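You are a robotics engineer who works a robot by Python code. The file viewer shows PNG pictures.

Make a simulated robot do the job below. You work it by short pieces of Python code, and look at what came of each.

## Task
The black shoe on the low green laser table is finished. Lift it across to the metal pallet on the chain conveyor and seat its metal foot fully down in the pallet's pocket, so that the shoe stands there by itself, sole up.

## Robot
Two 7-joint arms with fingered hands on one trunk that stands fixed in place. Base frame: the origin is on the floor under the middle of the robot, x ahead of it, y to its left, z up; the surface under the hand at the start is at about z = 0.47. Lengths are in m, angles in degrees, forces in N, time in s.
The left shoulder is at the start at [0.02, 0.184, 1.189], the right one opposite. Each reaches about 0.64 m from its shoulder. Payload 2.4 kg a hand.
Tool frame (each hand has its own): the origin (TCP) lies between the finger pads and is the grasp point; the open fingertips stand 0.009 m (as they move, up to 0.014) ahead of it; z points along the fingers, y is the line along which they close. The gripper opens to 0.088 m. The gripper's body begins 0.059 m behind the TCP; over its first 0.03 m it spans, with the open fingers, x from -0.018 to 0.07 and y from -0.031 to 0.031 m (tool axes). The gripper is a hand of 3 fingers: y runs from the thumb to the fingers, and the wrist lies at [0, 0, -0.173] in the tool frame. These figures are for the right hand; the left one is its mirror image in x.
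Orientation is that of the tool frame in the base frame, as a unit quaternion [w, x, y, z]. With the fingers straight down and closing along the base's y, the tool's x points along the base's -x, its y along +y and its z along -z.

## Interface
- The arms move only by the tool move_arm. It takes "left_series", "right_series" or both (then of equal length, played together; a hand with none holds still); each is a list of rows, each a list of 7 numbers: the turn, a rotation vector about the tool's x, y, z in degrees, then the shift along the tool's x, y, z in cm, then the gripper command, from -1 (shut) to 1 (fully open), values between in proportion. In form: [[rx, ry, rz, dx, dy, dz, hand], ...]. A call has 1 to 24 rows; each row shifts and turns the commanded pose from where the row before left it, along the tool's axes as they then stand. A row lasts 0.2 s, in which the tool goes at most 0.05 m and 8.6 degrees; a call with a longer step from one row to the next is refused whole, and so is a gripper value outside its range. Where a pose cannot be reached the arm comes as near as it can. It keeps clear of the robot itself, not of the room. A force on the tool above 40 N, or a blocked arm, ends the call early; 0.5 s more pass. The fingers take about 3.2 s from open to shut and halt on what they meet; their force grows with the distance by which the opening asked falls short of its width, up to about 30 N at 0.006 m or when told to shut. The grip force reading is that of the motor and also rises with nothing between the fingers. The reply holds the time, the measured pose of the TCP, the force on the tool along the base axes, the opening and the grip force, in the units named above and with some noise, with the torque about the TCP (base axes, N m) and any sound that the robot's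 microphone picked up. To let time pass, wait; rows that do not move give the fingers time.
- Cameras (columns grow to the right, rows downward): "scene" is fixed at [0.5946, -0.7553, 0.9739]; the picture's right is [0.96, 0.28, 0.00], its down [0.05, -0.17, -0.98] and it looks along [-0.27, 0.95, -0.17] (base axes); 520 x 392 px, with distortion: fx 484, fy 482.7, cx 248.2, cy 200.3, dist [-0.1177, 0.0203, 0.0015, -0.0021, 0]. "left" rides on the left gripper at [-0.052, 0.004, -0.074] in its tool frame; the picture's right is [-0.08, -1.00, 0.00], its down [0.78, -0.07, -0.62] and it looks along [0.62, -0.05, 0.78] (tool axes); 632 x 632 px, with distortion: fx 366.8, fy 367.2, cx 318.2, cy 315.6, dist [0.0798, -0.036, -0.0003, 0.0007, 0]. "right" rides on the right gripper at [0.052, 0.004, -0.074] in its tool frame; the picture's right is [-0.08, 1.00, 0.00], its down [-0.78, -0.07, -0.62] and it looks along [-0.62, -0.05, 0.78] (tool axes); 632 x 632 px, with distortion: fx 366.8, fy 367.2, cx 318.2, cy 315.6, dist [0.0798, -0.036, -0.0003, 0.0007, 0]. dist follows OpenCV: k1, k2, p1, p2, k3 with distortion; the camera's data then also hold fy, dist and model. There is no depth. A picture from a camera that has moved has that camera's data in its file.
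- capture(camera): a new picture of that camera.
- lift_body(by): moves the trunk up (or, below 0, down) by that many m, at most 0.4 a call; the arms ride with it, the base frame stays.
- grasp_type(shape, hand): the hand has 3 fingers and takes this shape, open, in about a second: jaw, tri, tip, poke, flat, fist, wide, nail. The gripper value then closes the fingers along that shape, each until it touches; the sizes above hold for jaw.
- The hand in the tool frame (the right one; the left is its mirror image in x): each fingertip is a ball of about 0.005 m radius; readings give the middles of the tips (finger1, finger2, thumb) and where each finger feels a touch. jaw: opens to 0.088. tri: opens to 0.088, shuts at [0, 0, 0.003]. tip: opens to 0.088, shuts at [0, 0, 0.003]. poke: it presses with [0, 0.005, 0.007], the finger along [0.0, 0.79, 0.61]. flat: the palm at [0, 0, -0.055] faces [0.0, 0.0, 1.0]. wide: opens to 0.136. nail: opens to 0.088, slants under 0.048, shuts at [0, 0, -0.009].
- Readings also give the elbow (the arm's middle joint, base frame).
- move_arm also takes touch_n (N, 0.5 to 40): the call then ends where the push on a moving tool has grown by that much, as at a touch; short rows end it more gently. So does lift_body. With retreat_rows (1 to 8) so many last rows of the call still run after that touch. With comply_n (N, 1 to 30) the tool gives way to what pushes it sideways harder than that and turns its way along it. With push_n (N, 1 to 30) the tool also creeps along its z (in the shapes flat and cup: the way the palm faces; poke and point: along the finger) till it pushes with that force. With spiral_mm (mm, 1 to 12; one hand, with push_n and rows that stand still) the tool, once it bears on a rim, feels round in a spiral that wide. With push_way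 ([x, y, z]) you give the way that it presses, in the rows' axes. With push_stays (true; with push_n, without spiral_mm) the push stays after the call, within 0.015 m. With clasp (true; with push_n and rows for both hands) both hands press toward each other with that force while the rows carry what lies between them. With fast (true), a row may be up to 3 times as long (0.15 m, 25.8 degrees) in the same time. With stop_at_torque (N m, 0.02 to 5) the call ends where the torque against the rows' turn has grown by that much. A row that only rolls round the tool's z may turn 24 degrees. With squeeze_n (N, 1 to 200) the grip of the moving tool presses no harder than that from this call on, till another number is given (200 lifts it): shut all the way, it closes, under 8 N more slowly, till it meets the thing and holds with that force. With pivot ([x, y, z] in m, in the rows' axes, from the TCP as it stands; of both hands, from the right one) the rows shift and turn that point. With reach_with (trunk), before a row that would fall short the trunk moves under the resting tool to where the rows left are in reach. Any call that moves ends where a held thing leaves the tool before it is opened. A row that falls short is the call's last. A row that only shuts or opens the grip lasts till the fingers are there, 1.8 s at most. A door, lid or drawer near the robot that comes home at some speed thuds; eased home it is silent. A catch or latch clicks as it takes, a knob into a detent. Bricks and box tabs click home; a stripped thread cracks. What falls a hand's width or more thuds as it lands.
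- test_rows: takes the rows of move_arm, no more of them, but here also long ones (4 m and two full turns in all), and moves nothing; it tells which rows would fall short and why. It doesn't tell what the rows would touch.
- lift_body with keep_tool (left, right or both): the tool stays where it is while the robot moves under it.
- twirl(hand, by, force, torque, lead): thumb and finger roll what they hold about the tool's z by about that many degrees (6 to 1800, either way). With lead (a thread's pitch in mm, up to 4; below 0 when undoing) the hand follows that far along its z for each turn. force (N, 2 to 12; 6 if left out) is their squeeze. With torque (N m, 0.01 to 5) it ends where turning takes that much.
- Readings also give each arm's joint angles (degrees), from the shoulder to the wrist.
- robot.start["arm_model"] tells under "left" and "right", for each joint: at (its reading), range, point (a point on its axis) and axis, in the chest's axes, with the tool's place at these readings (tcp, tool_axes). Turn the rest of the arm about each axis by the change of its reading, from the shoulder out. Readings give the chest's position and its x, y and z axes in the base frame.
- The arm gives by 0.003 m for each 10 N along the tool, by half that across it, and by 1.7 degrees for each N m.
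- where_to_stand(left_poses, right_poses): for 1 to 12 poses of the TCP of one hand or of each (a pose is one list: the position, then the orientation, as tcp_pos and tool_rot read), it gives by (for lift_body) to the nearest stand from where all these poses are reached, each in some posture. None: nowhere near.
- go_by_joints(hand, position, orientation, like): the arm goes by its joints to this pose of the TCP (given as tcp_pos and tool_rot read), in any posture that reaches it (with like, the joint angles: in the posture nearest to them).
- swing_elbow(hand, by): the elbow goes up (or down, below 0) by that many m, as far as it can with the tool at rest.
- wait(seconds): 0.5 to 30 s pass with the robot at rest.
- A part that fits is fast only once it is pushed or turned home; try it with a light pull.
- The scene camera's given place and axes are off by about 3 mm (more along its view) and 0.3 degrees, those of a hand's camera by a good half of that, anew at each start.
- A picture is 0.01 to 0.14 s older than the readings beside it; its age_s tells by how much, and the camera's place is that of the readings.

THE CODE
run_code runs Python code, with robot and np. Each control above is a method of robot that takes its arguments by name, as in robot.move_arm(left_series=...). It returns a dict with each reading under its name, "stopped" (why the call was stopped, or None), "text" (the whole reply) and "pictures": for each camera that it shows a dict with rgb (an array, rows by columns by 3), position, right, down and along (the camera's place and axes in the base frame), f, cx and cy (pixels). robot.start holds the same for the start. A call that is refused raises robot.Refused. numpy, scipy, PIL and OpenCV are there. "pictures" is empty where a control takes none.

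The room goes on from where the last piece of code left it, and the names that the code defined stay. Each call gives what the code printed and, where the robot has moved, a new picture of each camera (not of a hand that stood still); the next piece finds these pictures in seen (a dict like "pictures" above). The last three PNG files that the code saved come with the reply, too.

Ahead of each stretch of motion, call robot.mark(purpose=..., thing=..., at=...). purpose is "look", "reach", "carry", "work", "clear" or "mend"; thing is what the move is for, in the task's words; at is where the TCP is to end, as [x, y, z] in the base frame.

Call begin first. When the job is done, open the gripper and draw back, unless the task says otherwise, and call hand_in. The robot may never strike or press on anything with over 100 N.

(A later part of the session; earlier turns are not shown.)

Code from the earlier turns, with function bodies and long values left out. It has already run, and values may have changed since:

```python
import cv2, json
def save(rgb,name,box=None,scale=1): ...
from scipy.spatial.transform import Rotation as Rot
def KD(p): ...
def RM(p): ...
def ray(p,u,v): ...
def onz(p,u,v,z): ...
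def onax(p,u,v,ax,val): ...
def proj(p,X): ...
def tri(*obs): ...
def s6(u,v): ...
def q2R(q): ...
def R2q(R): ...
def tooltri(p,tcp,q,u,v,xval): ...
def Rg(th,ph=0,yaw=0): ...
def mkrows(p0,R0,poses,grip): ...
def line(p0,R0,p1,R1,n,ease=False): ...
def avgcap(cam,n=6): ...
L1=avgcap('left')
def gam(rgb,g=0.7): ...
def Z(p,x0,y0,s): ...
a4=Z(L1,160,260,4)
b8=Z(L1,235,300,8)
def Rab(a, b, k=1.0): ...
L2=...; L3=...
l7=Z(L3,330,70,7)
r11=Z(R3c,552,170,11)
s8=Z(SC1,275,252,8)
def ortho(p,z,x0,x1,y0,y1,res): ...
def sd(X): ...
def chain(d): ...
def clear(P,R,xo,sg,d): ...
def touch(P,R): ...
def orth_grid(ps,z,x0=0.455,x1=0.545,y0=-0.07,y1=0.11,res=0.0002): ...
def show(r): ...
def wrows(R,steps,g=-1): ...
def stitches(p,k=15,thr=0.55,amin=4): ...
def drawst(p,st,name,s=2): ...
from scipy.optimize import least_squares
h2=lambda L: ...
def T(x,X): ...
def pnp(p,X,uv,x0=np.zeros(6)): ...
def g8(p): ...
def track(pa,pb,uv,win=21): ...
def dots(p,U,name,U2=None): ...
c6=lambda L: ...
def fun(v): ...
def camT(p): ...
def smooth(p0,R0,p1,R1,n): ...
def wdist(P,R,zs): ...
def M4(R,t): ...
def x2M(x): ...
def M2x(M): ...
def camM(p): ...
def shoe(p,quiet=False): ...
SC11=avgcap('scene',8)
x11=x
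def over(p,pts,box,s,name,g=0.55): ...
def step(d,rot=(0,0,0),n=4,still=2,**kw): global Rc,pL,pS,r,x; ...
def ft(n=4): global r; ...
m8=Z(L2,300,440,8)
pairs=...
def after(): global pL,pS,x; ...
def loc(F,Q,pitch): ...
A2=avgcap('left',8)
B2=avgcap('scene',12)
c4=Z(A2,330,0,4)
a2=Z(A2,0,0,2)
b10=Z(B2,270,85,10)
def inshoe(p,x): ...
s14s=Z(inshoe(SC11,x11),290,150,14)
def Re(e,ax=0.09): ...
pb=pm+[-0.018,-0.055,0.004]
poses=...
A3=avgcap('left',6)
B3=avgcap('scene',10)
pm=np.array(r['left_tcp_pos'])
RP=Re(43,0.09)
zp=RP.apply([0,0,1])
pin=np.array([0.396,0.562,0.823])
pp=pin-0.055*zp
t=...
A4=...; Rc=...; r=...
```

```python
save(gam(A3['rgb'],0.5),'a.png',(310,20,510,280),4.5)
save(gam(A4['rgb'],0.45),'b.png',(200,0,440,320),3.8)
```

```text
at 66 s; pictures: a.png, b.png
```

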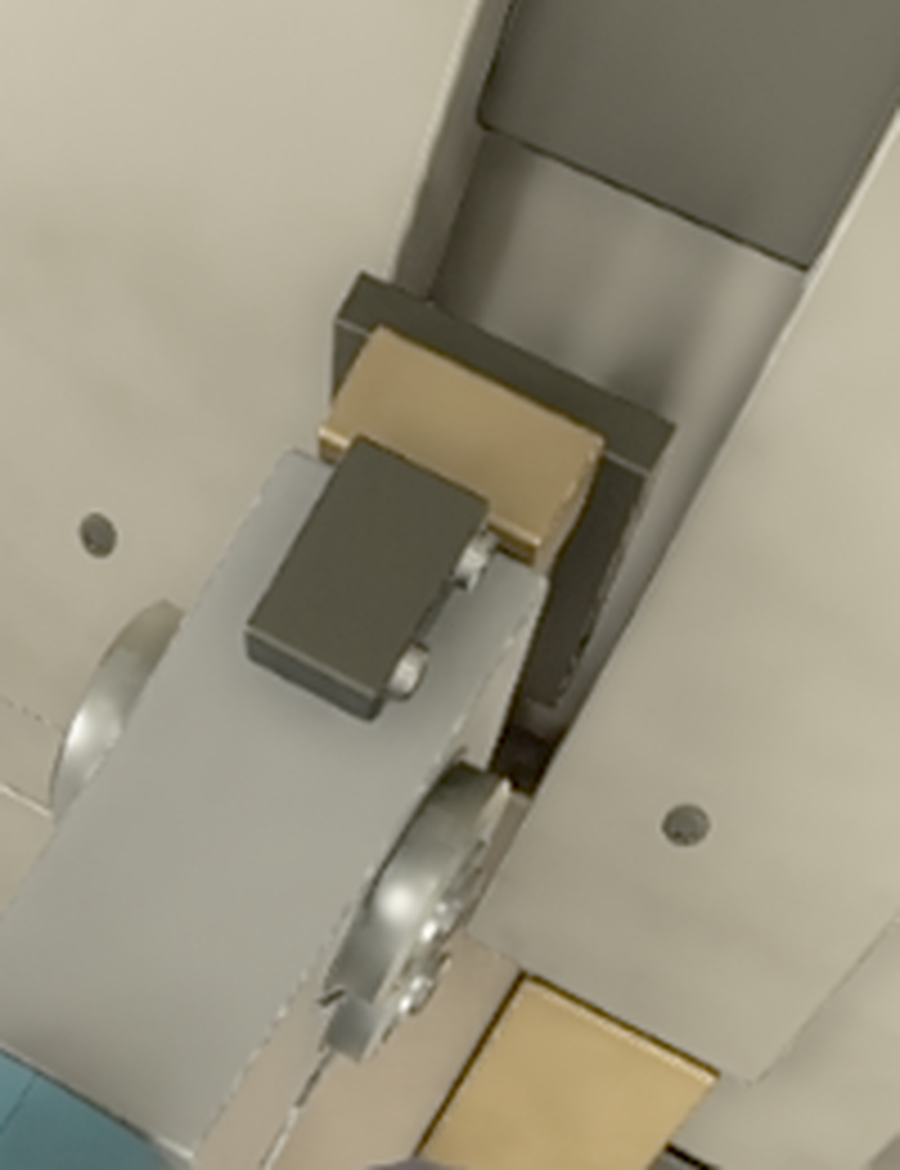

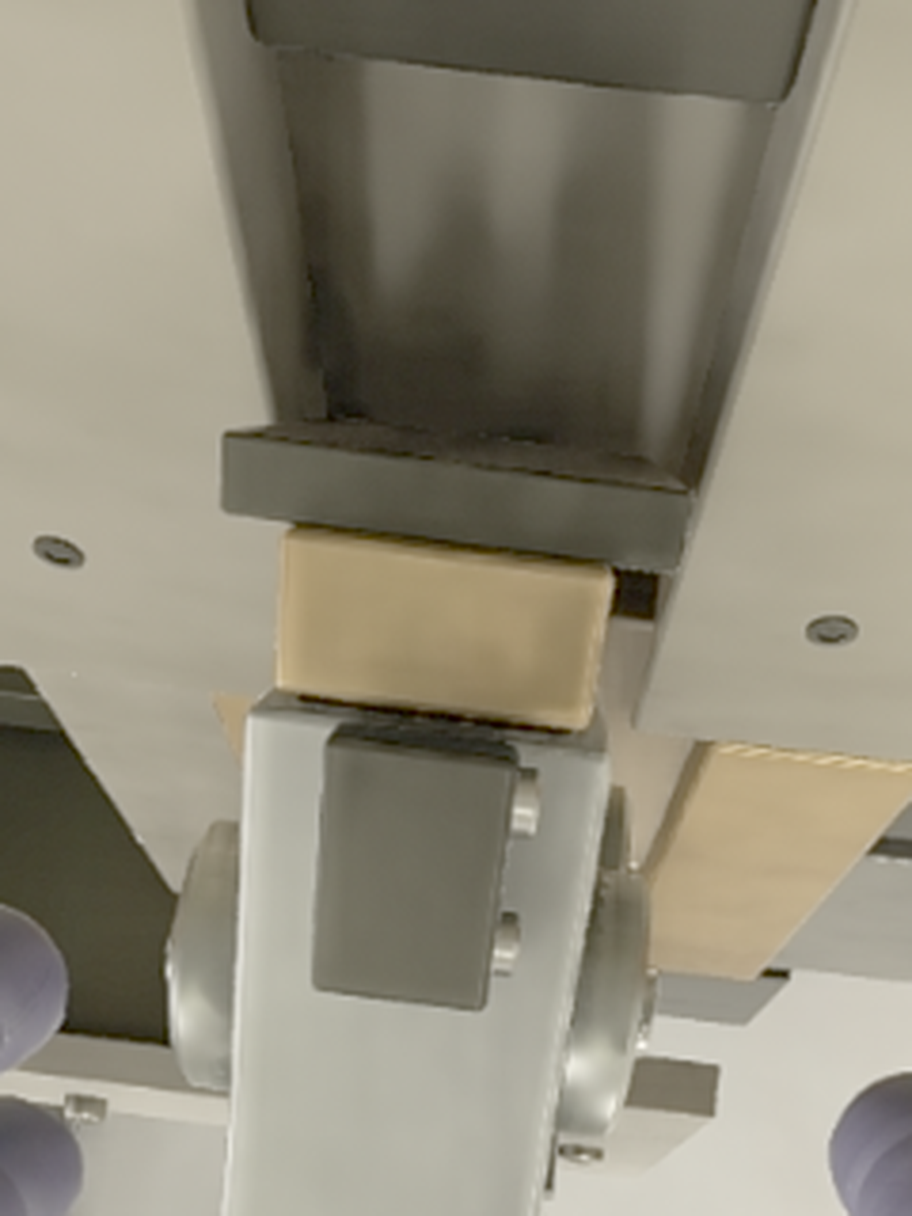

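```python
e3=Z(A3,310,20,4.5);e4=Z(A4,200,0,3.8);g3=Z(A3,0,0,2);g4=Z(A4,0,0,2)
OB=dict(
 footHR=[e3(361,272),e4(222,434)],footHL=[e3(676,428),e4(692,492)],footHRt=[e3(336,320),e4(221,512)],footHLt=[e3(648,475),e4(679,568)],
 footFL=[e3(556,708),e4(645,456)],
 tanBR=[e3(379,326),e4(282,526)],tanBL=[e3(605,440),e4(614,566)],tanTR=[e3(318,430),e4(277,690)],tanTL=[e3(537,546),e4(591,731)],
 lugBR=[e3(357,434),e4(327,740)],lugBL=[e3(488,500),e4(517,762)],lugTR=[e3(246,629),e4(313,988)],lugTL=[e3(376,699),e4(487,1010)],
 bodyBR=[e3(291,448),e4(248,711)],bodyBL=[e3(547,580),e4(606,753)],topR=[g3(596,490),g4(507,747)],topL=[g3(705,553),g4(664,767)],
 heelseam=[g3(553,641),g4(559,955)],
 darkR=[e3(477,124),e4(255,42)],darkL=[e3(808,270),e4(785,104)],
 Rh2=[e3(98,535),e4(59,551),a4(315,585),m8(211,691),c4(207,221)],Lh2=[e3(686,825),e4(832,630),a4(650,595),c4(908,531)],
 Lh1=[g3(1171,23),a4(686,345),m8(712,726)],
 LjawFR=[e3(466,933),e4(634,728),b8(548,1000),c4(610,708)],LjawFL=[e3(752,1083),g4(921,402),a4(740,668),c4(937,858)],
 stopTL=[e3(532,797),e4(656,620)],
 brassNR=[e3(528,975),e4(710,742),a4(611,672),c4(668,757)],brassNL=[e3(718,1077),g4(890,405),a4(720,675),c4(886,857)],
 plateFR=[g3(554,349),a4(163,665),a2(605,248)],farR=[g3(259,482),g4(125,528),a2(255,429)],
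 bar=[g3(298,387),g4(83,387),a2(299,329)])
for k in ('plate_nr','Rblock_nr','Rblock_nr_bot','Rblock_nl','Lblock_nr','Lblock_nr_bot','Lblock_nl','Rh1','dark_nR','dark_nL','dark_botL','stop_botR','stop_topR'): OB[k]=list(pairs[k])
OB['darkR']+=list(pairs['dark_fR']);OB['darkL']+=list(pairs['dark_fL'])
views=[L1,L2,A2,A3,A4];names=list(OB)
def adj(p,m,d):
    q=dict(p);R=Rot.from_matrix(RM(p));Rn=Rot.from_rotvec(d[:3])*R*Rot.from_rotvec(m[:3]);M=Rn.as_matrix()
    q['position']=p['position']+R.apply(m[3:])+d[3:];q['right'],q['down'],q['along']=M.T;return q
VI=[[(i,o[1:]) for i,n in enumerate(names) for o in OB[n] if o[0] is v] for v in views]
def fun(v):
    m=v[:6];D=v[6:36].reshape(5,6);X=v[36:].reshape(-1,3);o=[m[:3]/np.radians(.17),m[3:]/0.0017]
    for k,p in enumerate(views):
        o.append(((proj(adj(p,m,D[k]),X[[i for i,_ in VI[k]]])-np.array([u for _,u in VI[k]]))/0.5).ravel());o+=[D[k,:3]/np.radians(.12),D[k,3:]/0.0008]
    return np.concatenate(o)
s=least_squares(fun,np.concatenate([np.zeros(36)]+[tri(*OB[n])[0] for n in names]),x_scale=0.001,loss='soft_l1')
MNT=s.x[:6];DV=s.x[6:36].reshape(5,6);PT=dict(zip(names,s.x[36:].reshape(-1,3)))
print(np.sqrt(np.mean(s.fun**2)),np.degrees(MNT[:3]),MNT[3:]);print(DV)
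for n in names: print(n,PT[n])
A3a=adj(A3,MNT,DV[3]);A4a=adj(A4,MNT,DV[4])
print('stop bottom',onz(A3a,*e3(545,737)[1:],PT['dark_botL'][2]))
```

```text
0.7948148027400409 [-0.0401  0.0906 -0.1311] [ 0.0001 -0.001  -0.0015]
[[ 0.0002  0.0001  0.0001 -0.      0.      0.0003]
 [-0.0002  0.0003 -0.0001 -0.      0.0001 -0.0001]
 [ 0.0007 -0.0001  0.0011 -0.0003  0.0001  0.0002]
 [-0.001   0.002   0.0003  0.0002 -0.0006  0.0001]
 [-0.0001 -0.0027 -0.0017  0.0001  0.0003 -0.0006]]
footHR [0.4149 0.5377 0.8036]
footHL [0.3773 0.5385 0.8032]
footHRt [0.4148 0.5407 0.8082]
footHLt [0.3773 0.5413 0.8078]
footFL [0.3781 0.602  0.7597]
tanBR [0.4093 0.5384 0.81  ]
tanBL [0.3827 0.5391 0.8095]
tanTR [0.4092 0.5446 0.8204]
tanTL [0.3827 0.5453 0.8203]
lugBR [0.4037 0.5399 0.826 ]
lugBL [0.3884 0.5401 0.8258]
lugTR [0.4038 0.5523 0.8434]
lugTL [0.3883 0.5526 0.8433]
bodyBR [0.4117 0.547  0.8215]
bodyBL [0.3808 0.5478 0.8209]
topR [0.4124 0.5796 0.8846]
topL [0.3809 0.5792 0.8846]
heelseam [0.397  0.5817 0.9235]
darkR [0.4152 0.5331 0.7759]
darkL [0.3746 0.5325 0.7764]
Rh2 [0.4463 0.5921 0.7865]
Lh2 [0.3539 0.5918 0.7845]
Lh1 [0.3539 0.4962 0.7849]
LjawFR [0.3728 0.6266 0.7834]
LjawFL [0.3243 0.6262 0.7832]
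stopTL [0.374  0.6018 0.7805]
brassNR [0.3614 0.6293 0.783 ]
brassNL [0.3296 0.6286 0.7837]
plateFR [0.499  0.6627 0.7649]
farR [0.6683 0.8208 0.8186]
bar [0.7026 0.8183 0.7478]
plate_nr [0.4985 0.4487 0.7646]
Rblock_nr [0.4731 0.4783 0.7844]
Rblock_nr_bot [0.4731 0.4767 0.7676]
Rblock_nl [0.4167 0.4778 0.7851]
Lblock_nr [0.3733 0.4704 0.7826]
Lblock_nr_bot [0.3732 0.4695 0.7669]
Lblock_nl [0.3242 0.4706 0.7819]
Rh1 [0.446  0.5068 0.7864]
dark_nR [0.4154 0.4769 0.774 ]
dark_nL [0.374  0.4765 0.7746]
dark_botL [0.3743 0.4746 0.7679]
stop_botR [0.4155 0.6017 0.7677]
stop_topR [0.4151 0.6024 0.7806]
stop bottom [0.3774 0.6014 0.7679]
at 66 s; pictures: none, as the robot has not moved
```

```python
print('FL top',onz(A3a,*e3(556,708)[1:],0.7723),'FL bot',onz(A4a,*e4(645,456)[1:],0.7677),'FR bot',onz(A4a,*e4(333,420)[1:],0.7677))
H=(PT['footHR']+PT['footHL'])/2
Fb=onz(A4a,*e4(645,456)[1:],0.7677);th=np.arctan2(H[2]-Fb[2],Fb[1]-PT['footHL'][1]);print(np.degrees(th),np.linalg.norm(Fb-PT['footHL']))
ey=np.array([0,np.cos(th),-np.sin(th)]);ez=np.array([0,np.sin(th),np.cos(th)])
sf=lambda X:np.array([X[0]-H[0],(X-H)@ey,(X-H)@ez])
for n in names[:18]: print(n,sf(PT[n]))
print('roller1 bolt',sf(tri((A3a,*e3(455,895)[1:]),(A4a,*e4(652,1008)[1:]))[0]))
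print('roller2 bolt',sf(onax(A3a,*e3(424,990)[1:],0,0.3725)))
def side(p,xv):
    ys=np.arange(-0.03,0.09,0.0002);zs=np.arange(0.11,-0.01,-0.0002);Y,Zz=np.meshgrid(ys,zs)
    X=H+Y[...,None]*ey+Zz[...,None]*ez;X[...,0]=xv
    uv=proj(p,X.reshape(-1,3)).reshape(*Y.shape,2).astype(np.float32)
    im=gam(cv2.remap(np.asarray(p['rgb'],np.float32),uv[...,0],uv[...,1],cv2.INTER_CUBIC),0.55).astype(np.uint8).copy();return grid(im)
def grid(im):
    for k in range(0,600,50): cv2.line(im,(k,0),(k,600),(0,0,255) if k!=150 else (255,0,0),1);cv2.line(im,(0,k),(600,k),(0,0,255) if k!=550 else (255,0,0),1)
    return im
def side0(p,xv):
    ys=np.arange(-0.03,0.09,0.0002);zs=np.arange(0.11,-0.01,-0.0002);Y,Zz=np.meshgrid(ys,zs)
    X=np.stack([np.full(Y.shape,xv),Y-0.0312,Zz+0.469],-1)
    uv=proj(p,X.reshape(-1,3)).reshape(*Y.shape,2).astype(np.float32)
    return grid(gam(cv2.remap(np.asarray(p['rgb'],np.float32),uv[...,0],uv[...,1],cv2.INTER_CUBIC),0.55).astype(np.uint8).copy())
save(np.hstack([side0(L3,0.4853),side(A3a,0.3808)]),'a.png')
```

```text
FL top [0.3776 0.5935 0.7723] FL bot [0.3785 0.5895 0.7677] FR bot [0.4156 0.5899 0.7677]
34.94889969597551 0.062170440619765885
footHR [ 0.0188 -0.0004 -0.    ]
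footHL [-0.0188  0.0004  0.    ]
footHRt [ 0.0187 -0.0006  0.0054]
footHLt [-0.0188  0.0001  0.0054]
footFL [-0.018   0.0774  0.0008]
tanBR [ 0.0133 -0.0035  0.0056]
tanBL [-0.0134 -0.0026  0.0056]
tanTR [ 0.0131 -0.0045  0.0177]
tanTL [-0.0134 -0.0038  0.018 ]
lugBR [ 0.0076 -0.0115  0.0196]
lugBL [-0.0076 -0.0112  0.0195]
lugTR [ 0.0078 -0.0113  0.0409]
lugTL [-0.0078 -0.011   0.041 ]
bodyBR [ 0.0157 -0.003   0.0199]
bodyBL [-0.0153 -0.0021  0.0199]
topR [ 0.0163 -0.0125  0.0904]
topL [-0.0152 -0.0128  0.0901]
heelseam [ 0.0009 -0.0331  0.1234]
roller1 bolt [-0.0241  0.0121  0.0482]
roller2 bolt [-0.0236  0.0532  0.051 ]
at 66 s; pictures: a.png
```

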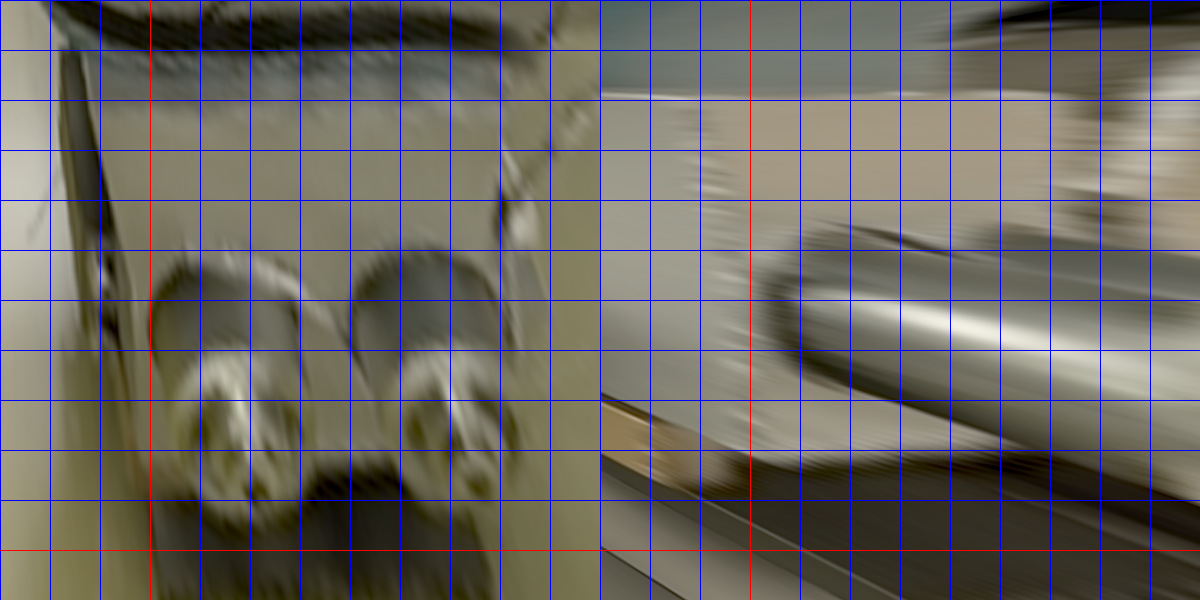

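```python
roll1=H+0.0135*ey+0.048*ez;roll1[0]=0.3964;print(roll1)
RP=Re(50,0.115);zp=RP.apply([0,0,1]);pin=roll1-0.0035*zp
print(pin,wdist(pin,RP,0.9323))
pm=np.array(r['left_tcp_pos']);Rm=q2R(r['left_tool_rot'])
rows=mkrows(pm,Rm,smooth(pm,Rm,pin,RP,7),[0.4,0.55,0.6,0.6,0.6,0.6,0.6])
t=robot.test_rows(left_series=rows)['text'];print(t)
if t.startswith('every'):
    robot.mark(purpose='mend',thing="shoe's metal foot",at=pin.tolist())
    r=robot.move_arm(left_series=rows);show(r);Rc=RP
    A5=avgcap('left',6);B5=avgcap('scene',6)
    dots(A5,proj(adj(A5,MNT,np.zeros(6)),np.array([PT[n] for n in names[:28]]+[roll1+[.0225,0,0],roll1-[.0225,0,0]])),'a.png')
```

```text
[0.3964 0.5766 0.835 ]
[0.396  0.5744 0.8377] 0.4536217133968814
every row is in reach
left fingertips at the last pose, as now bent (base frame): [[0.426, 0.567, 0.833], [0.426, 0.58, 0.842], [0.364, 0.578, 0.832]]
stopped None
time_s 67.9
left_tcp_pos [0.3954, 0.5747, 0.8371]
left_tool_rot [-0.206, 0.676, 0.65, 0.279]
left_contact_force [0.5, -0.1, 0.4]
left_torque [0.0, 0.01, -0.02]
left_gripper_width 0.0704
left_grip_force 0.0
left_fingertips [[-0.0084, 0.0405, 0.0031], [0.008, 0.0406, 0.0043], [-0.0005, -0.0413, 0.0024]]
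left_joint angles [118.0, 41.4, 4.0, 36.3, -59.8, -54.2, -17.1]
left_elbow [0.1912, 0.3407, 0.9949]
chest position [-0.0009, -0.0007, 0.9323]
at 68 s; pictures: scene, left, a.png
```

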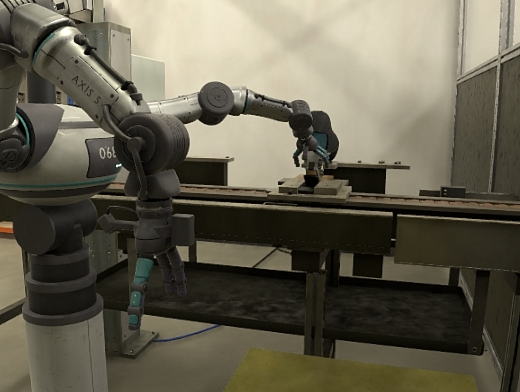

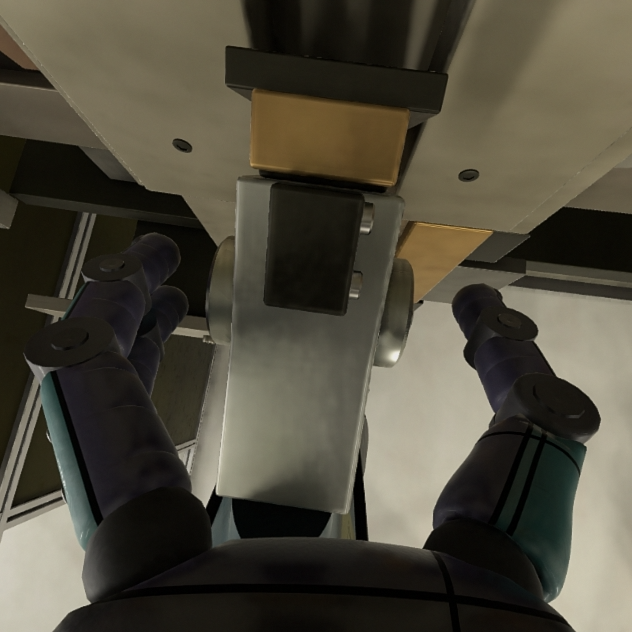

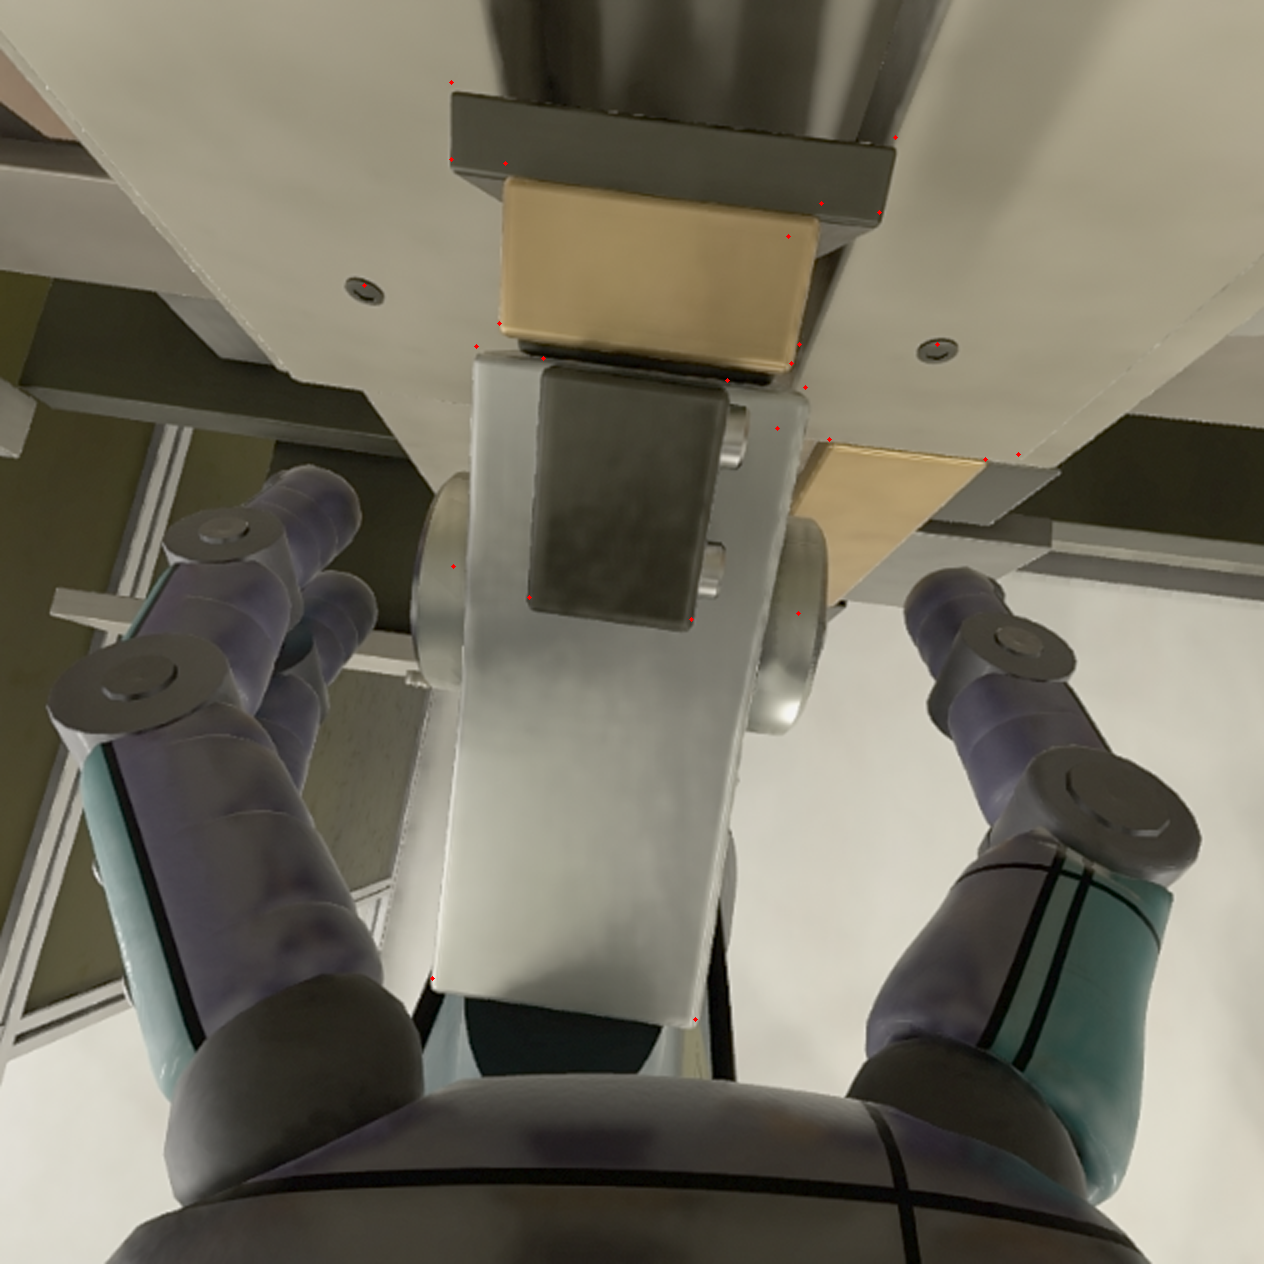

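```python
r=robot.move_arm(left_series=[[0,0,0,0,0,0,-1]]*2,squeeze_n=9);show(r)
def touches():
    pm=np.array(r['left_tcp_pos']);Rm=q2R(r['left_tool_rot'])
    return [pm+Rm.apply(t) for t in r.get('left_touch',[]) if t is not None and len(t)==3]
print([sf(t) for t in touches()])
r=robot.move_arm(left_series=[[0,0,0,0,0,0,-1]]*3,squeeze_n=200);show(r)
print([sf(t) for t in touches()])
A6=avgcap('left',6);save(gam(A6['rgb'],0.6),'a.png',None,2)
```

```text
stopped None
time_s 70.5
left_tcp_pos [0.3953, 0.5746, 0.837]
left_tool_rot [-0.206, 0.677, 0.649, 0.279]
left_contact_force [-0.7, 0.2, 0.7]
left_mean force [0.29, -0.05, -0.05]
left_torque [-0.01, 0.05, 0.02]
left_gripper_width 0.0431
left_grip_force 9.0
left_fingertips [[-0.0078, 0.0301, 0.0028], [0.0081, 0.0298, 0.0032], [-0.0003, -0.0246, 0.0027]]
left_touch [[-0.0069, 0.0247, 0.003], [0.0085, 0.0263, 0.0028], [0.0007, -0.0211, 0.0032]]
left_joint angles [118.0, 41.3, 3.9, 36.4, -59.8, -54.2, -17.1]
left_elbow [0.1912, 0.3407, 0.9949]
chest position [-0.001, -0.0007, 0.9323]
[array([0.0241, 0.0091, 0.0417]), array([0.0257, 0.0127, 0.0567]), array([-0.0214,  0.0162,  0.0478])]
stopped None
time_s 71.2
left_tcp_pos [0.3961, 0.574, 0.8371]
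left_tool_rot [-0.207, 0.677, 0.649, 0.278]
left_contact_force [-1.7, -0.8, -0.5]
left_mean force [-0.95, -0.28, -0.01]
left_torque [0.02, 0.12, -0.07]
left_gripper_width 0.0414
left_grip_force 30.1
left_fingertips [[-0.0083, 0.0292, 0.002], [0.0085, 0.0295, 0.0043], [0.0001, -0.0239, 0.0025]]
left_touch [[-0.0069, 0.0269, 0.0028], [0.0078, 0.0268, 0.0031], [-0.0002, -0.0211, 0.0024]]
left_joint angles [118.0, 41.3, 3.9, 36.4, -59.8, -54.2, -17.2]
left_elbow [0.1912, 0.3407, 0.9949]
chest position [-0.001, -0.0007, 0.9323]
[array([0.0271, 0.0082, 0.0415]), array([0.027 , 0.0123, 0.0556]), array([-0.0207,  0.0146,  0.0469])]
at 71 s; pictures: scene, left, a.png
```

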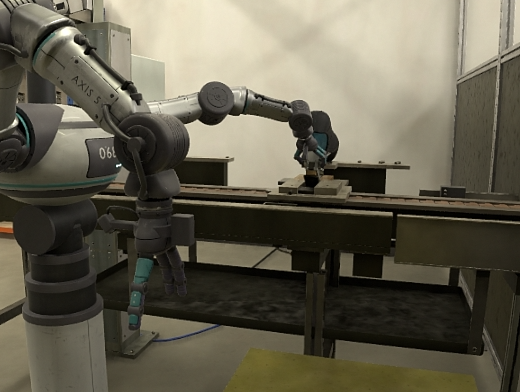

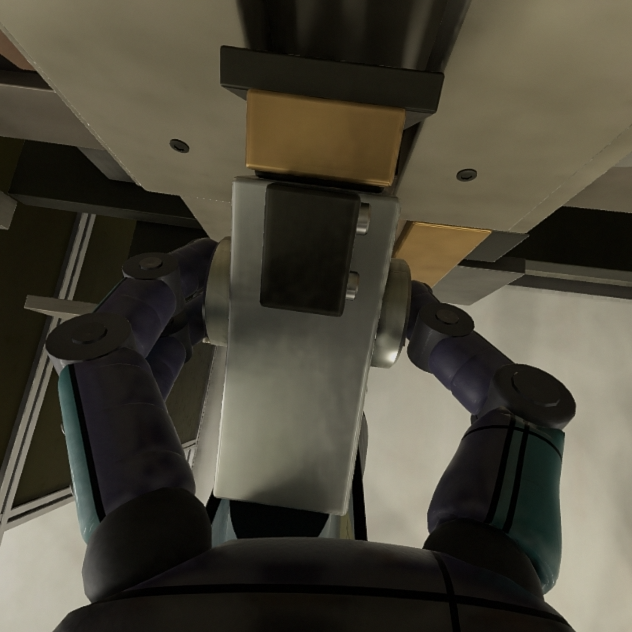

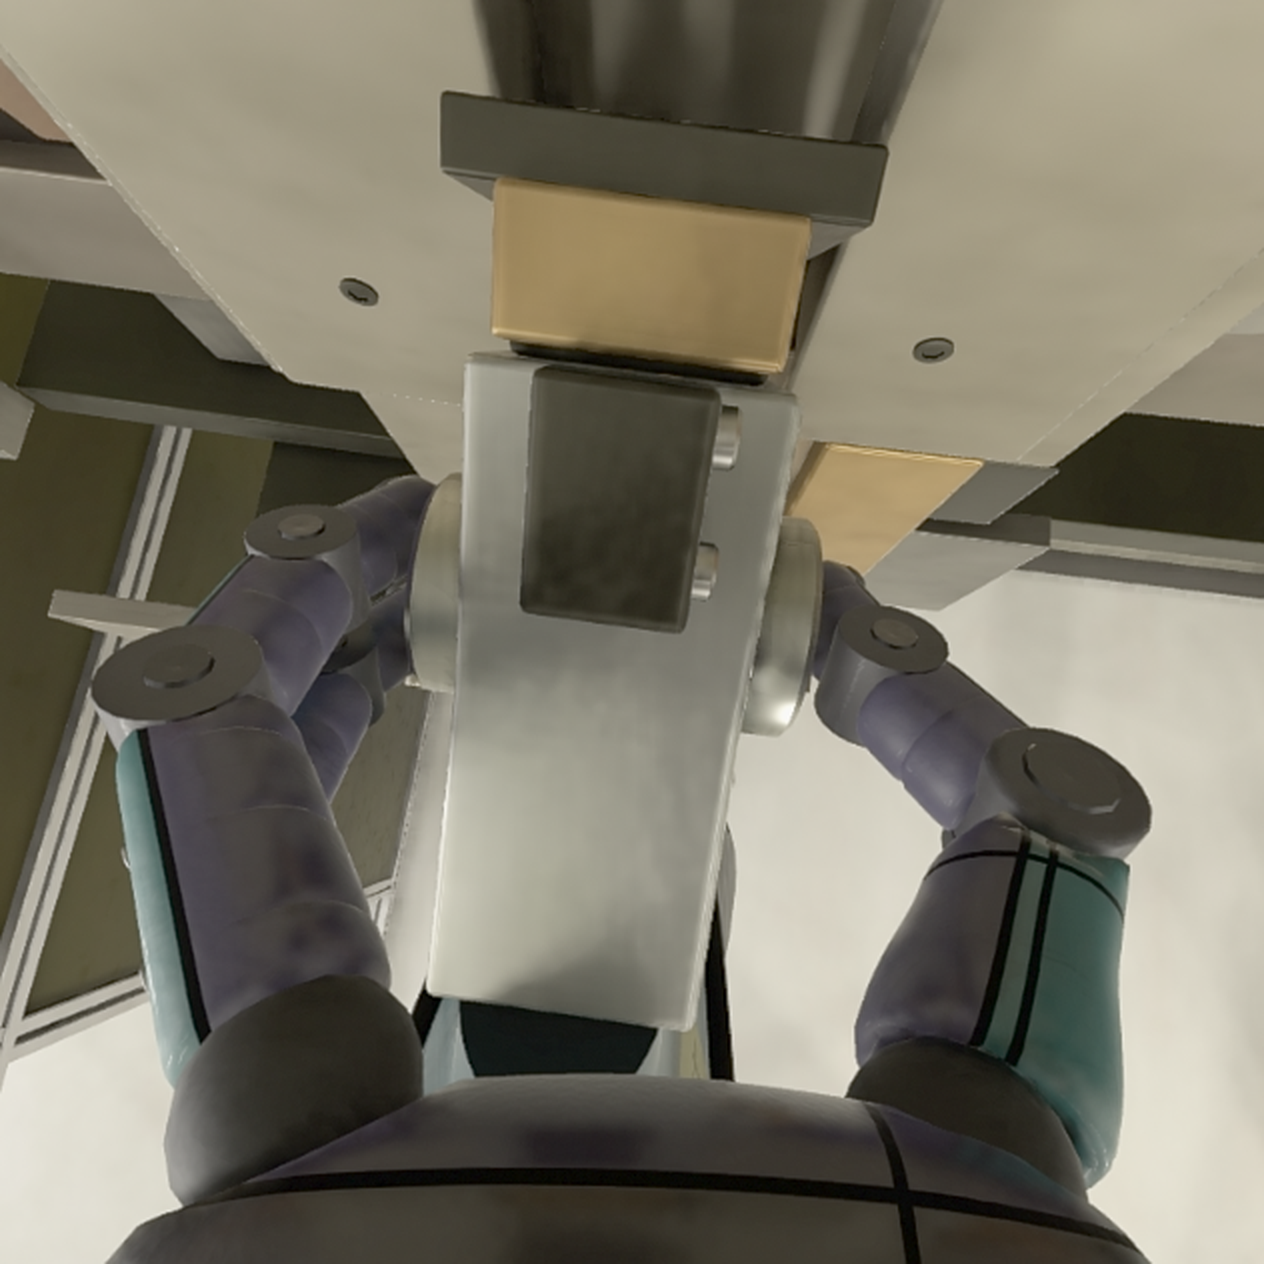

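```python
g6=Z(A6,0,0,2)
SN=['footHR','footHL','footHRt','footHLt','tanTR','tanTL','lugTR','lugTL','bodyBR','bodyBL','topR','topL']
U6=np.array([g6(*u)[1:] for u in [(441,91),(888,146),(441,170),(873,224),(491,335),(785,375),(520,611),(685,633),(466,355),(798,396),(426,993),(692,1033)]])
SM=np.array([sf(PT[n]) for n in SN])
def pose2(p,X,U,x0):
    s=least_squares(lambda x:(proj(p,Rot.from_rotvec(x[:3]).apply(X)+x[3:])-U).ravel(),x0,x_scale=[.01]*3+[.001]*3,loss='soft_l1');return s.x,np.sqrt(np.mean(s.fun**2))
ST=dict(p=A6,U=U6,x=np.array([-th,0,0,*H]))
def foot(p,U=None):
    if U is None: U=track(ST['p'],p,ST['U'],25)
    pa=adj(p,MNT,np.zeros(6));x,e=pose2(pa,SM,U,ST['x']);R=Rot.from_rotvec(x[:3])
    ST.update(p=p,U=U,x=x)
    print('rot',np.degrees(x[:3]).round(2),'heel',x[3:].round(4),'front',(R.apply([0,0.064,0])+x[3:]).round(4),'rms',round(e,2))
    print('touch in shoe',[R.inv().apply(t-x[3:]).round(4).tolist() for t in touches()])
    dots(p,U,'a.png',proj(pa,np.array([PT[n] for n in ('darkR','darkL','Rh2','Lh2','Rh1','Lh1','LjawFL','brassNL')])))
    return x
foot(A6)
E=np.array([0.3964,0.591,0.7677]);tc0=np.array([0.3957,0.5744,0.837]);Rc0=q2R(r['left_tool_rot'])
rad=(roll1-E)/np.linalg.norm(roll1-E)
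def arc(a,c,ha=None,dx=0): return (E+Rot.from_euler('x',a,degrees=True).apply(tc0-c*rad-E)+[dx,0,0],Rot.from_euler('x',a if ha is None else ha,degrees=True)*Rc0)
CM=arc(0,0)
def go(poses,still=3,**kw):
    global r,CM
    r=robot.move_arm(left_series=mkrows(*CM,poses,-1)+[[0,0,0,0,0,0,-1]]*still,**kw);CM=poses[-1];show(r);print('cmd',CM[0])
    return foot(avgcap('left',3))
go([arc(0,.0015),arc(0.3,.0035),arc(1,.005),arc(2.2,.006),arc(3.7,.0063),arc(5,.0065),arc(6,.0065)])
```

```text
rot [-34.83   0.02  -0.13] heel [0.3961 0.5364 0.8054] front [0.3963 0.5889 0.7688] rms 0.46
touch in shoe [[0.0269, 0.0109, 0.0408], [0.0269, 0.015, 0.055], [-0.0208, 0.0172, 0.0461]]
stopped None
time_s 73.3
left_tcp_pos [0.3953, 0.5709, 0.8342]
left_tool_rot [-0.243, 0.664, 0.632, 0.317]
left_contact_force [-1.5, 7.8, 15.4]
left_mean force [-1.54, 8.25, 15.27]
left_torque [0.0, 0.05, -0.01]
left_gripper_width 0.0415
left_grip_force 30.3
left_fingertips [[-0.009, 0.0272, 0.0024], [0.0085, 0.0295, 0.0043], [0.0004, -0.0227, 0.0019]]
left_touch [[-0.0074, 0.0266, 0.0035], [0.008, 0.0275, 0.0029], [-0.0003, -0.0205, 0.0025]]
left_joint angles [122.1, 38.1, -4.5, 48.1, -67.0, -47.6, -3.7]
left_elbow [0.1945, 0.3351, 1.0128]
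chest position [0.0007, -0.0004, 0.9335]
cmd [0.3957 0.5693 0.8287]
rot [-32.3   0.1  -0.1] heel [0.3955 0.536  0.8029] front [0.3956 0.5901 0.7687] rms 8.51
touch in shoe [[0.0265, 0.0119, 0.0378], [0.0273, 0.0141, 0.0531], [-0.0204, 0.0174, 0.0439]]
at 73 s; pictures: scene, left, a.png
```

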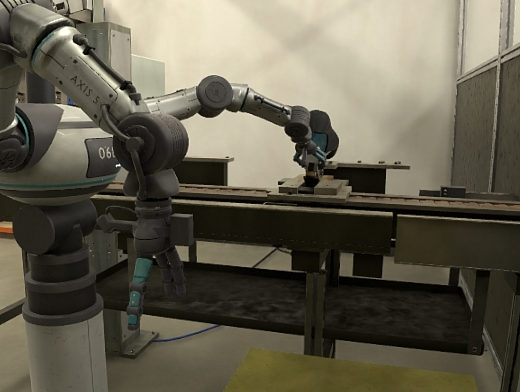

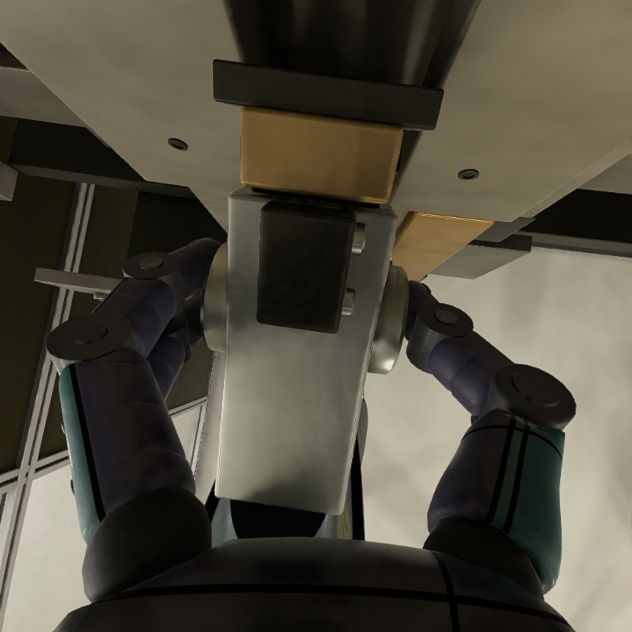

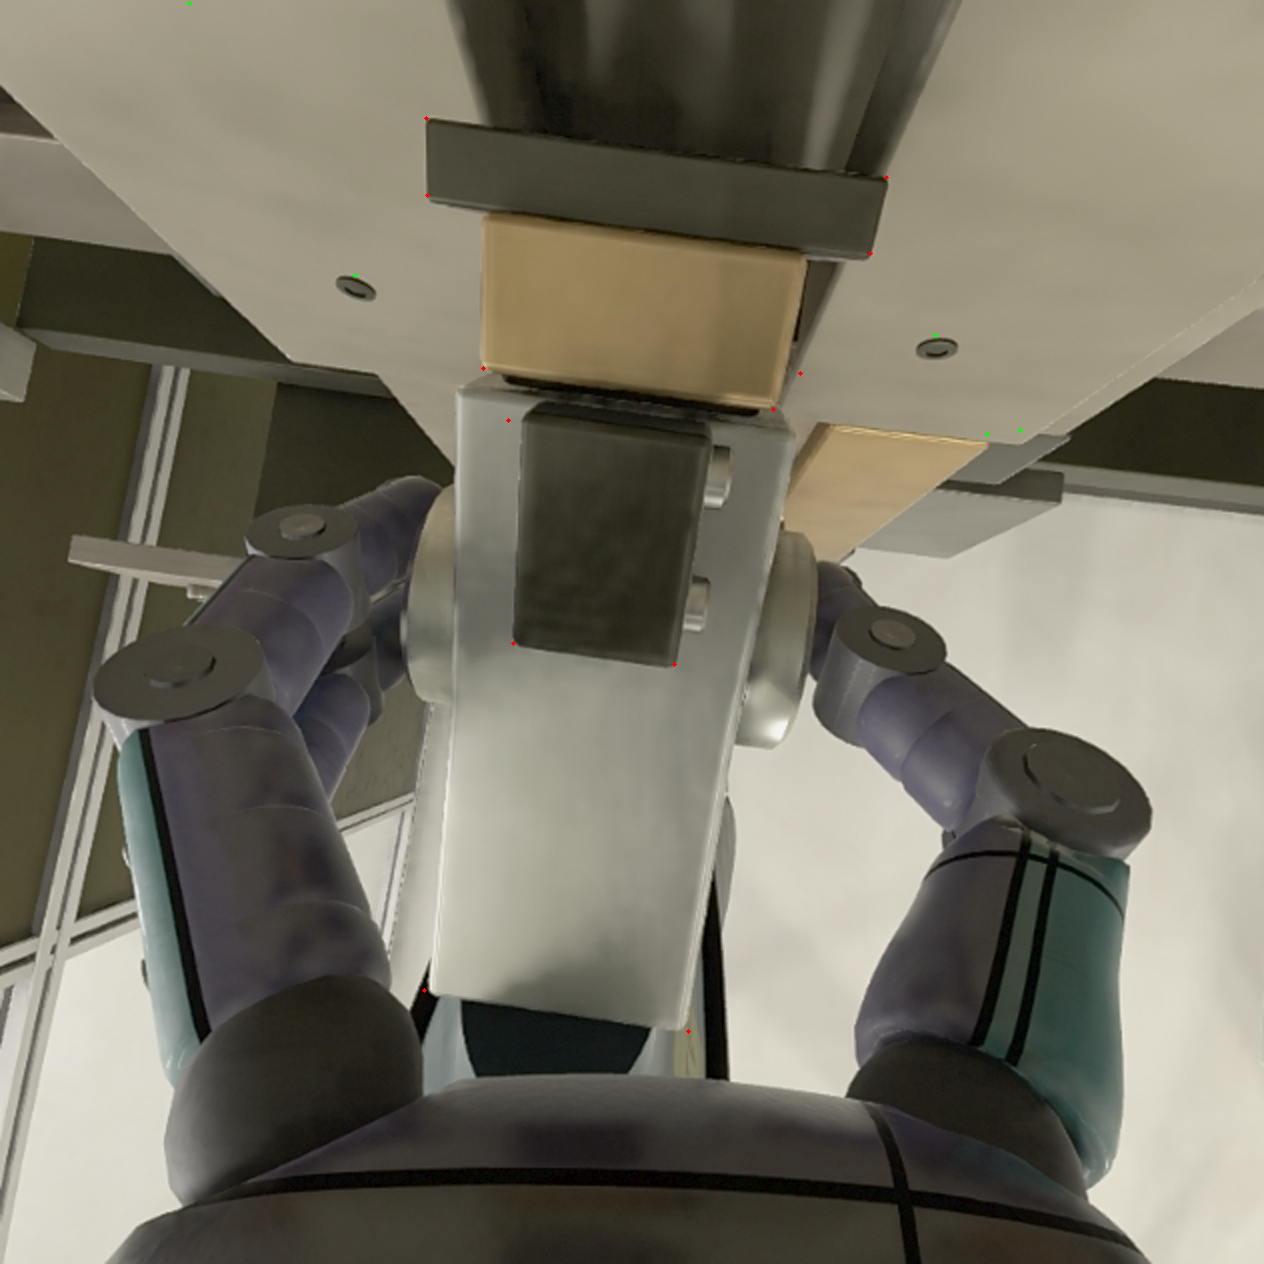

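```python
def foot(p,U=None,draw=True):
    if U is None: U=track(ST['p'],p,ST['U'],25)
    pa=adj(p,MNT,np.zeros(6));x,e=pose2(pa,SM,U,ST['x'])
    Up=proj(pa,Rot.from_rotvec(x[:3]).apply(SM)+x[3:]);ok=np.linalg.norm(Up-U,axis=1)<2.5
    x,e=pose2(pa,SM[ok],U[ok],x);R=Rot.from_rotvec(x[:3]);Up=proj(pa,R.apply(SM)+x[3:])
    ST.update(p=p,U=Up,x=x)
    print('rot',np.degrees(x[:3]).round(2),'heel',x[3:].round(4),'front',(R.apply([0,0.064,0])+x[3:]).round(4),'rms',round(e,2),ok.sum())
    print('touch in shoe',[R.inv().apply(t-x[3:]).round(4).tolist() for t in touches()])
    dots(p,Up,'a.png',proj(pa,np.array([PT[n] for n in ('darkR','darkL','Rh2','Lh2','Rh1','Lh1','LjawFL','brassNL')])))
    return x
A7=ST['p'];g7=Z(A7,0,0,2)
foot(A7,np.array([g7(*u)[1:] for u in [(427,118),(888,179),(426,200),(870,260),(481,367),(778,409),(512,645),(677,668),(457,387),(796,433),(429,993),(685,1032)]]))
go([arc(a,.0065,ha) for a,ha in [(7,6.8),(8.7,8.2),(10.8,10),(13,12),(15.2,14),(17.3,15.8),(19,17.2),(20,18)]])
```

```text
rot [-32.47   0.09  -0.56] heel [0.3955 0.5357 0.8031] front [0.396  0.5897 0.7688] rms 0.9 12
touch in shoe [[0.0264, 0.0123, 0.0378], [0.0271, 0.0145, 0.0531], [-0.0206, 0.0175, 0.0438]]
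stopped None
time_s 75.6
left_tcp_pos [0.3949, 0.553, 0.8278]
left_tool_rot [-0.31, 0.636, 0.597, 0.378]
left_contact_force [-4.7, -1.1, 12.9]
left_mean force [-3.57, -1.03, 12.38]
left_torque [0.06, 0.1, 0.06]
left_gripper_width 0.0413
left_grip_force 30.4
left_fingertips [[-0.009, 0.0272, 0.0024], [0.008, 0.0293, 0.0033], [0.0004, -0.0227, 0.0019]]
left_touch [[-0.0076, 0.0259, 0.0035], [0.0081, 0.0267, 0.0027], [0.0008, -0.0213, 0.0026]]
left_joint angles [122.2, 28.8, -15.0, 62.7, -81.3, -42.6, 22.7]
left_elbow [0.2069, 0.3068, 1.0212]
chest position [-0.0003, -0.0017, 0.9322]
cmd [0.3957 0.5551 0.8216]
rot [-19.45  -0.56 -17.17] heel [0.3953 0.5275 0.7864] front [0.4139 0.585  0.7655] rms 0.06 3
touch in shoe [[0.0203, 0.016, 0.0409], [0.0197, 0.0185, 0.0564], [-0.0266, 0.0081, 0.0463]]
at 76 s; pictures: scene, left, a.png
```

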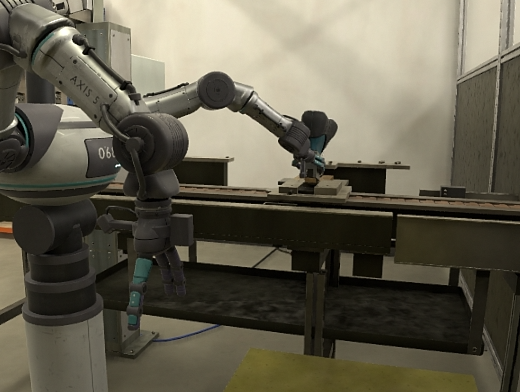

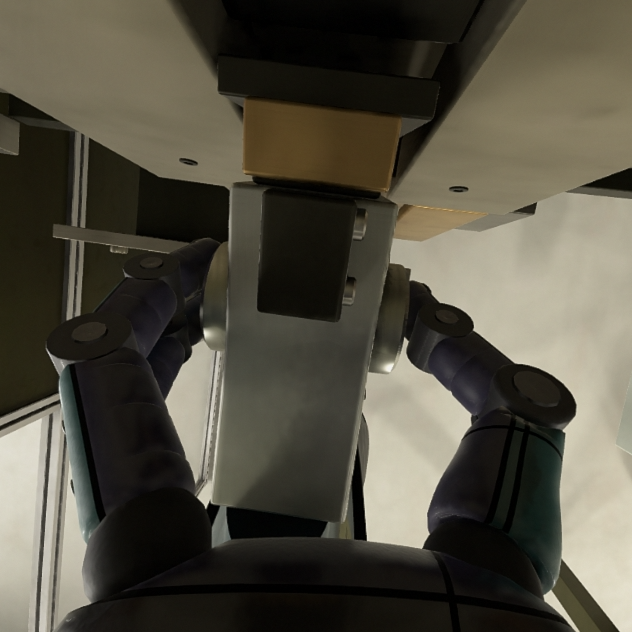

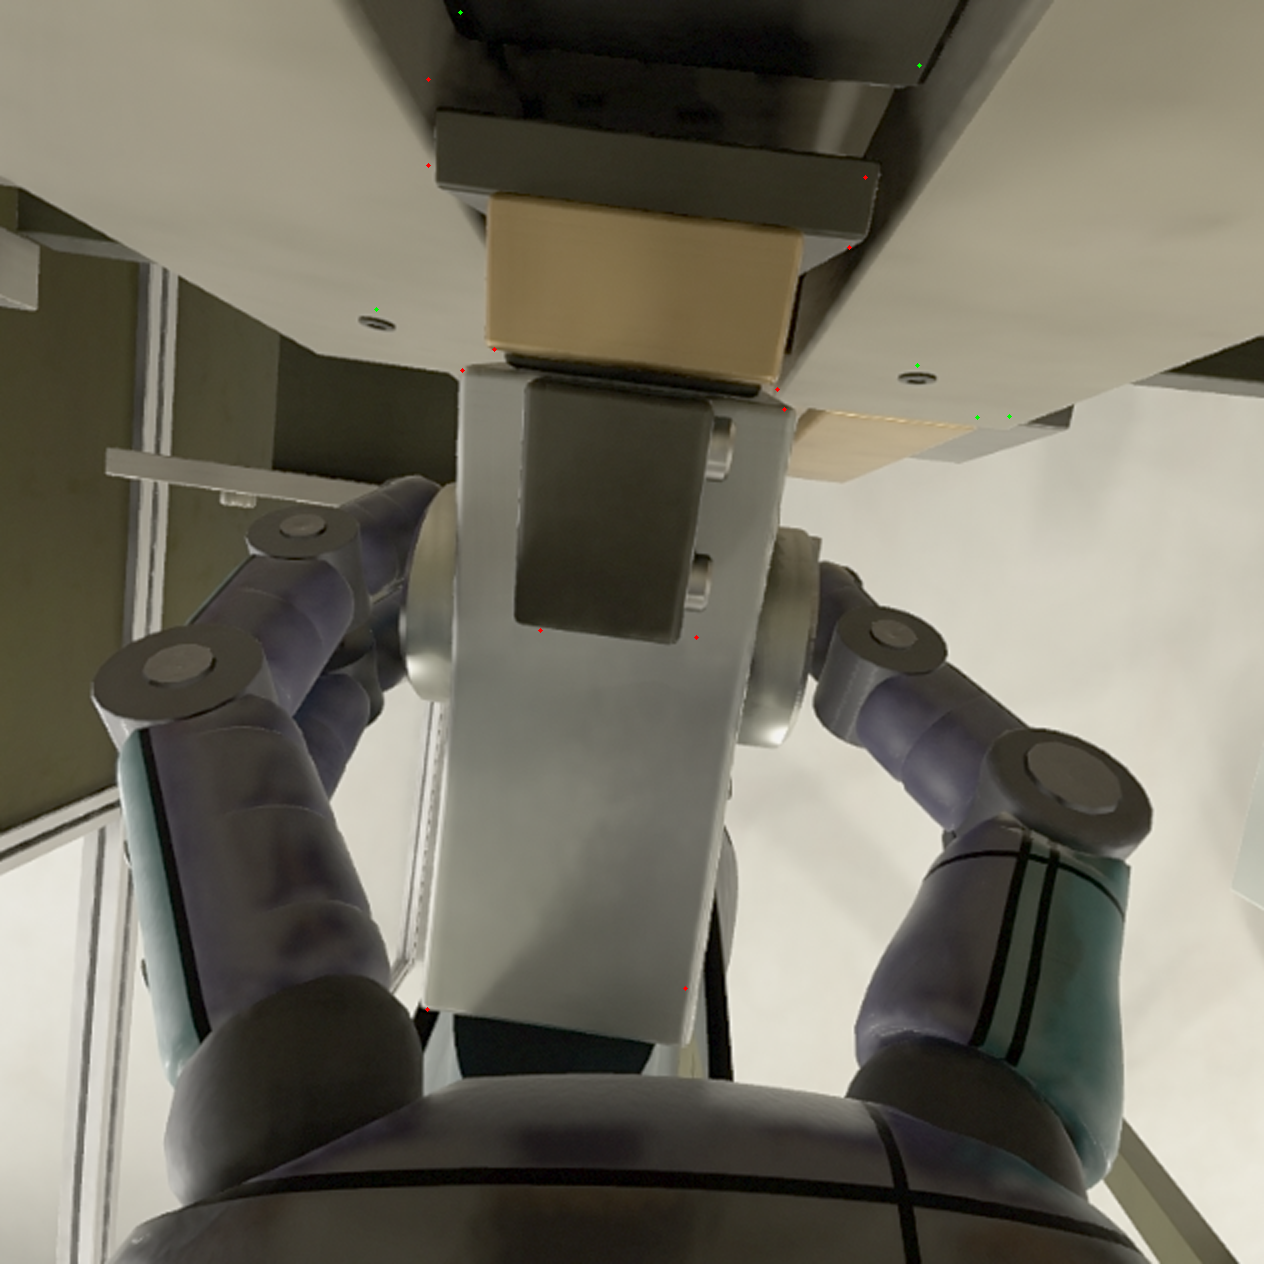

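```python
def reg(p,pal):
    X=np.array([PT[n] for n in pal]);U=np.array([(u/2-.5,v/2-.5) for u,v in pal.values()])
    s=least_squares(lambda d:np.concatenate([((proj(adj(p,MNT,d),X)-U)/0.8).ravel(),d[:3]/np.radians(.25),d[3:]/0.002]),np.zeros(6),x_scale=.001)
    print('reg',np.degrees(s.x[:3]).round(2),s.x[3:].round(4),s.fun[:-6].round(1));return adj(p,MNT,s.x),s.x
def footm(p,pts,pal):
    pa,d=reg(p,pal);ix=[i for i,u in enumerate(pts) if u];U=np.array([(u[0]/2-.5,u[1]/2-.5) for u in pts if u])
    x,e=pose2(pa,SM[ix],U,np.array([-0.2,0,0,0.396,0.53,0.78]));R=Rot.from_rotvec(x[:3])
    print('rot',np.degrees(x[:3]).round(2),'heel',x[3:].round(4),'front',(R.apply([0,0.064,0])+x[3:]).round(4),'rms',round(e,2))
    print('touch in shoe',[R.inv().apply(t+d[3:]-x[3:]).round(4).tolist() for t in touches()]);return x,pa
A8=ST['p']
xf,pa=footm(A8,[(437,109),(880,163),(435,187),(865,240),(485,346),(782,385),(513,623),(682,645),(460,366),(798,408),(423,1007),(688,1046)],dict(Rh2=(377,323),Lh2=(917,378),darkR=(461,37),darkL=(920,87),LjawFL=(1015,427),farR=(105,473)))
def go(poses,still=3,**kw):
    global r,CM,pA
    r=robot.move_arm(left_series=mkrows(*CM,poses,-1)+[[0,0,0,0,0,0,-1]]*still,**kw);CM=poses[-1];show(r);print('cmd',CM[0])
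    pA=avgcap('left',5);save(gam(pA['rgb'],0.5),'a.png',None,2)
```

```text
reg [-0.03  0.09  0.01] [ 0.0005  0.0006 -0.0021] [-0.5 -0.2  1.1  0.2 -0.4 -0.9  1.   1.1 -3.  -0.7  1.8  0.5]
rot [-16.25  -0.29  -0.6 ] heel [0.3963 0.529  0.7841] front [0.397  0.5904 0.7662] rms 1.08
touch in shoe [[0.0252, 0.0108, 0.0393], [0.0259, 0.0142, 0.0546], [-0.0219, 0.0167, 0.0464]]
at 76 s; pictures: none, as the robot has not moved
```

```python
go([arc(a,c,ha,dx) for a,c,ha,dx in [(20.5,.007,19,-.0003),(21.4,.008,20.6,-.0006),(22.5,.0093,22.5,-.001),(23.6,.0105,24.4,-.0012),(24.5,.0115,26,-.0012),(25,.012,27,-.0012)]])
```

```text
stopped None
time_s 77.5
left_tcp_pos [0.3939, 0.5476, 0.8238]
left_tool_rot [-0.356, 0.61, 0.565, 0.428]
left_contact_force [-3.3, -7.1, 17.7]
left_mean force [-3.87, -8.12, 17.38]
left_torque [0.06, 0.06, 0.08]
left_gripper_width 0.0413
left_grip_force 29.6
left_fingertips [[-0.009, 0.0272, 0.0024], [0.008, 0.0293, 0.0033], [0.0004, -0.0227, 0.0019]]
left_touch [[-0.007, 0.0263, 0.0034], [0.0079, 0.0275, 0.0031], [-0.0005, -0.0208, 0.0026]]
left_joint angles [117.3, 22.4, -21.2, 66.6, -88.9, -42.3, 39.1]
left_elbow [0.2259, 0.2856, 1.01]
chest position [-0.0007, -0.0023, 0.9345]
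cmd [0.3945 0.5539 0.8139]
at 78 s; pictures: scene, left, a.png
```

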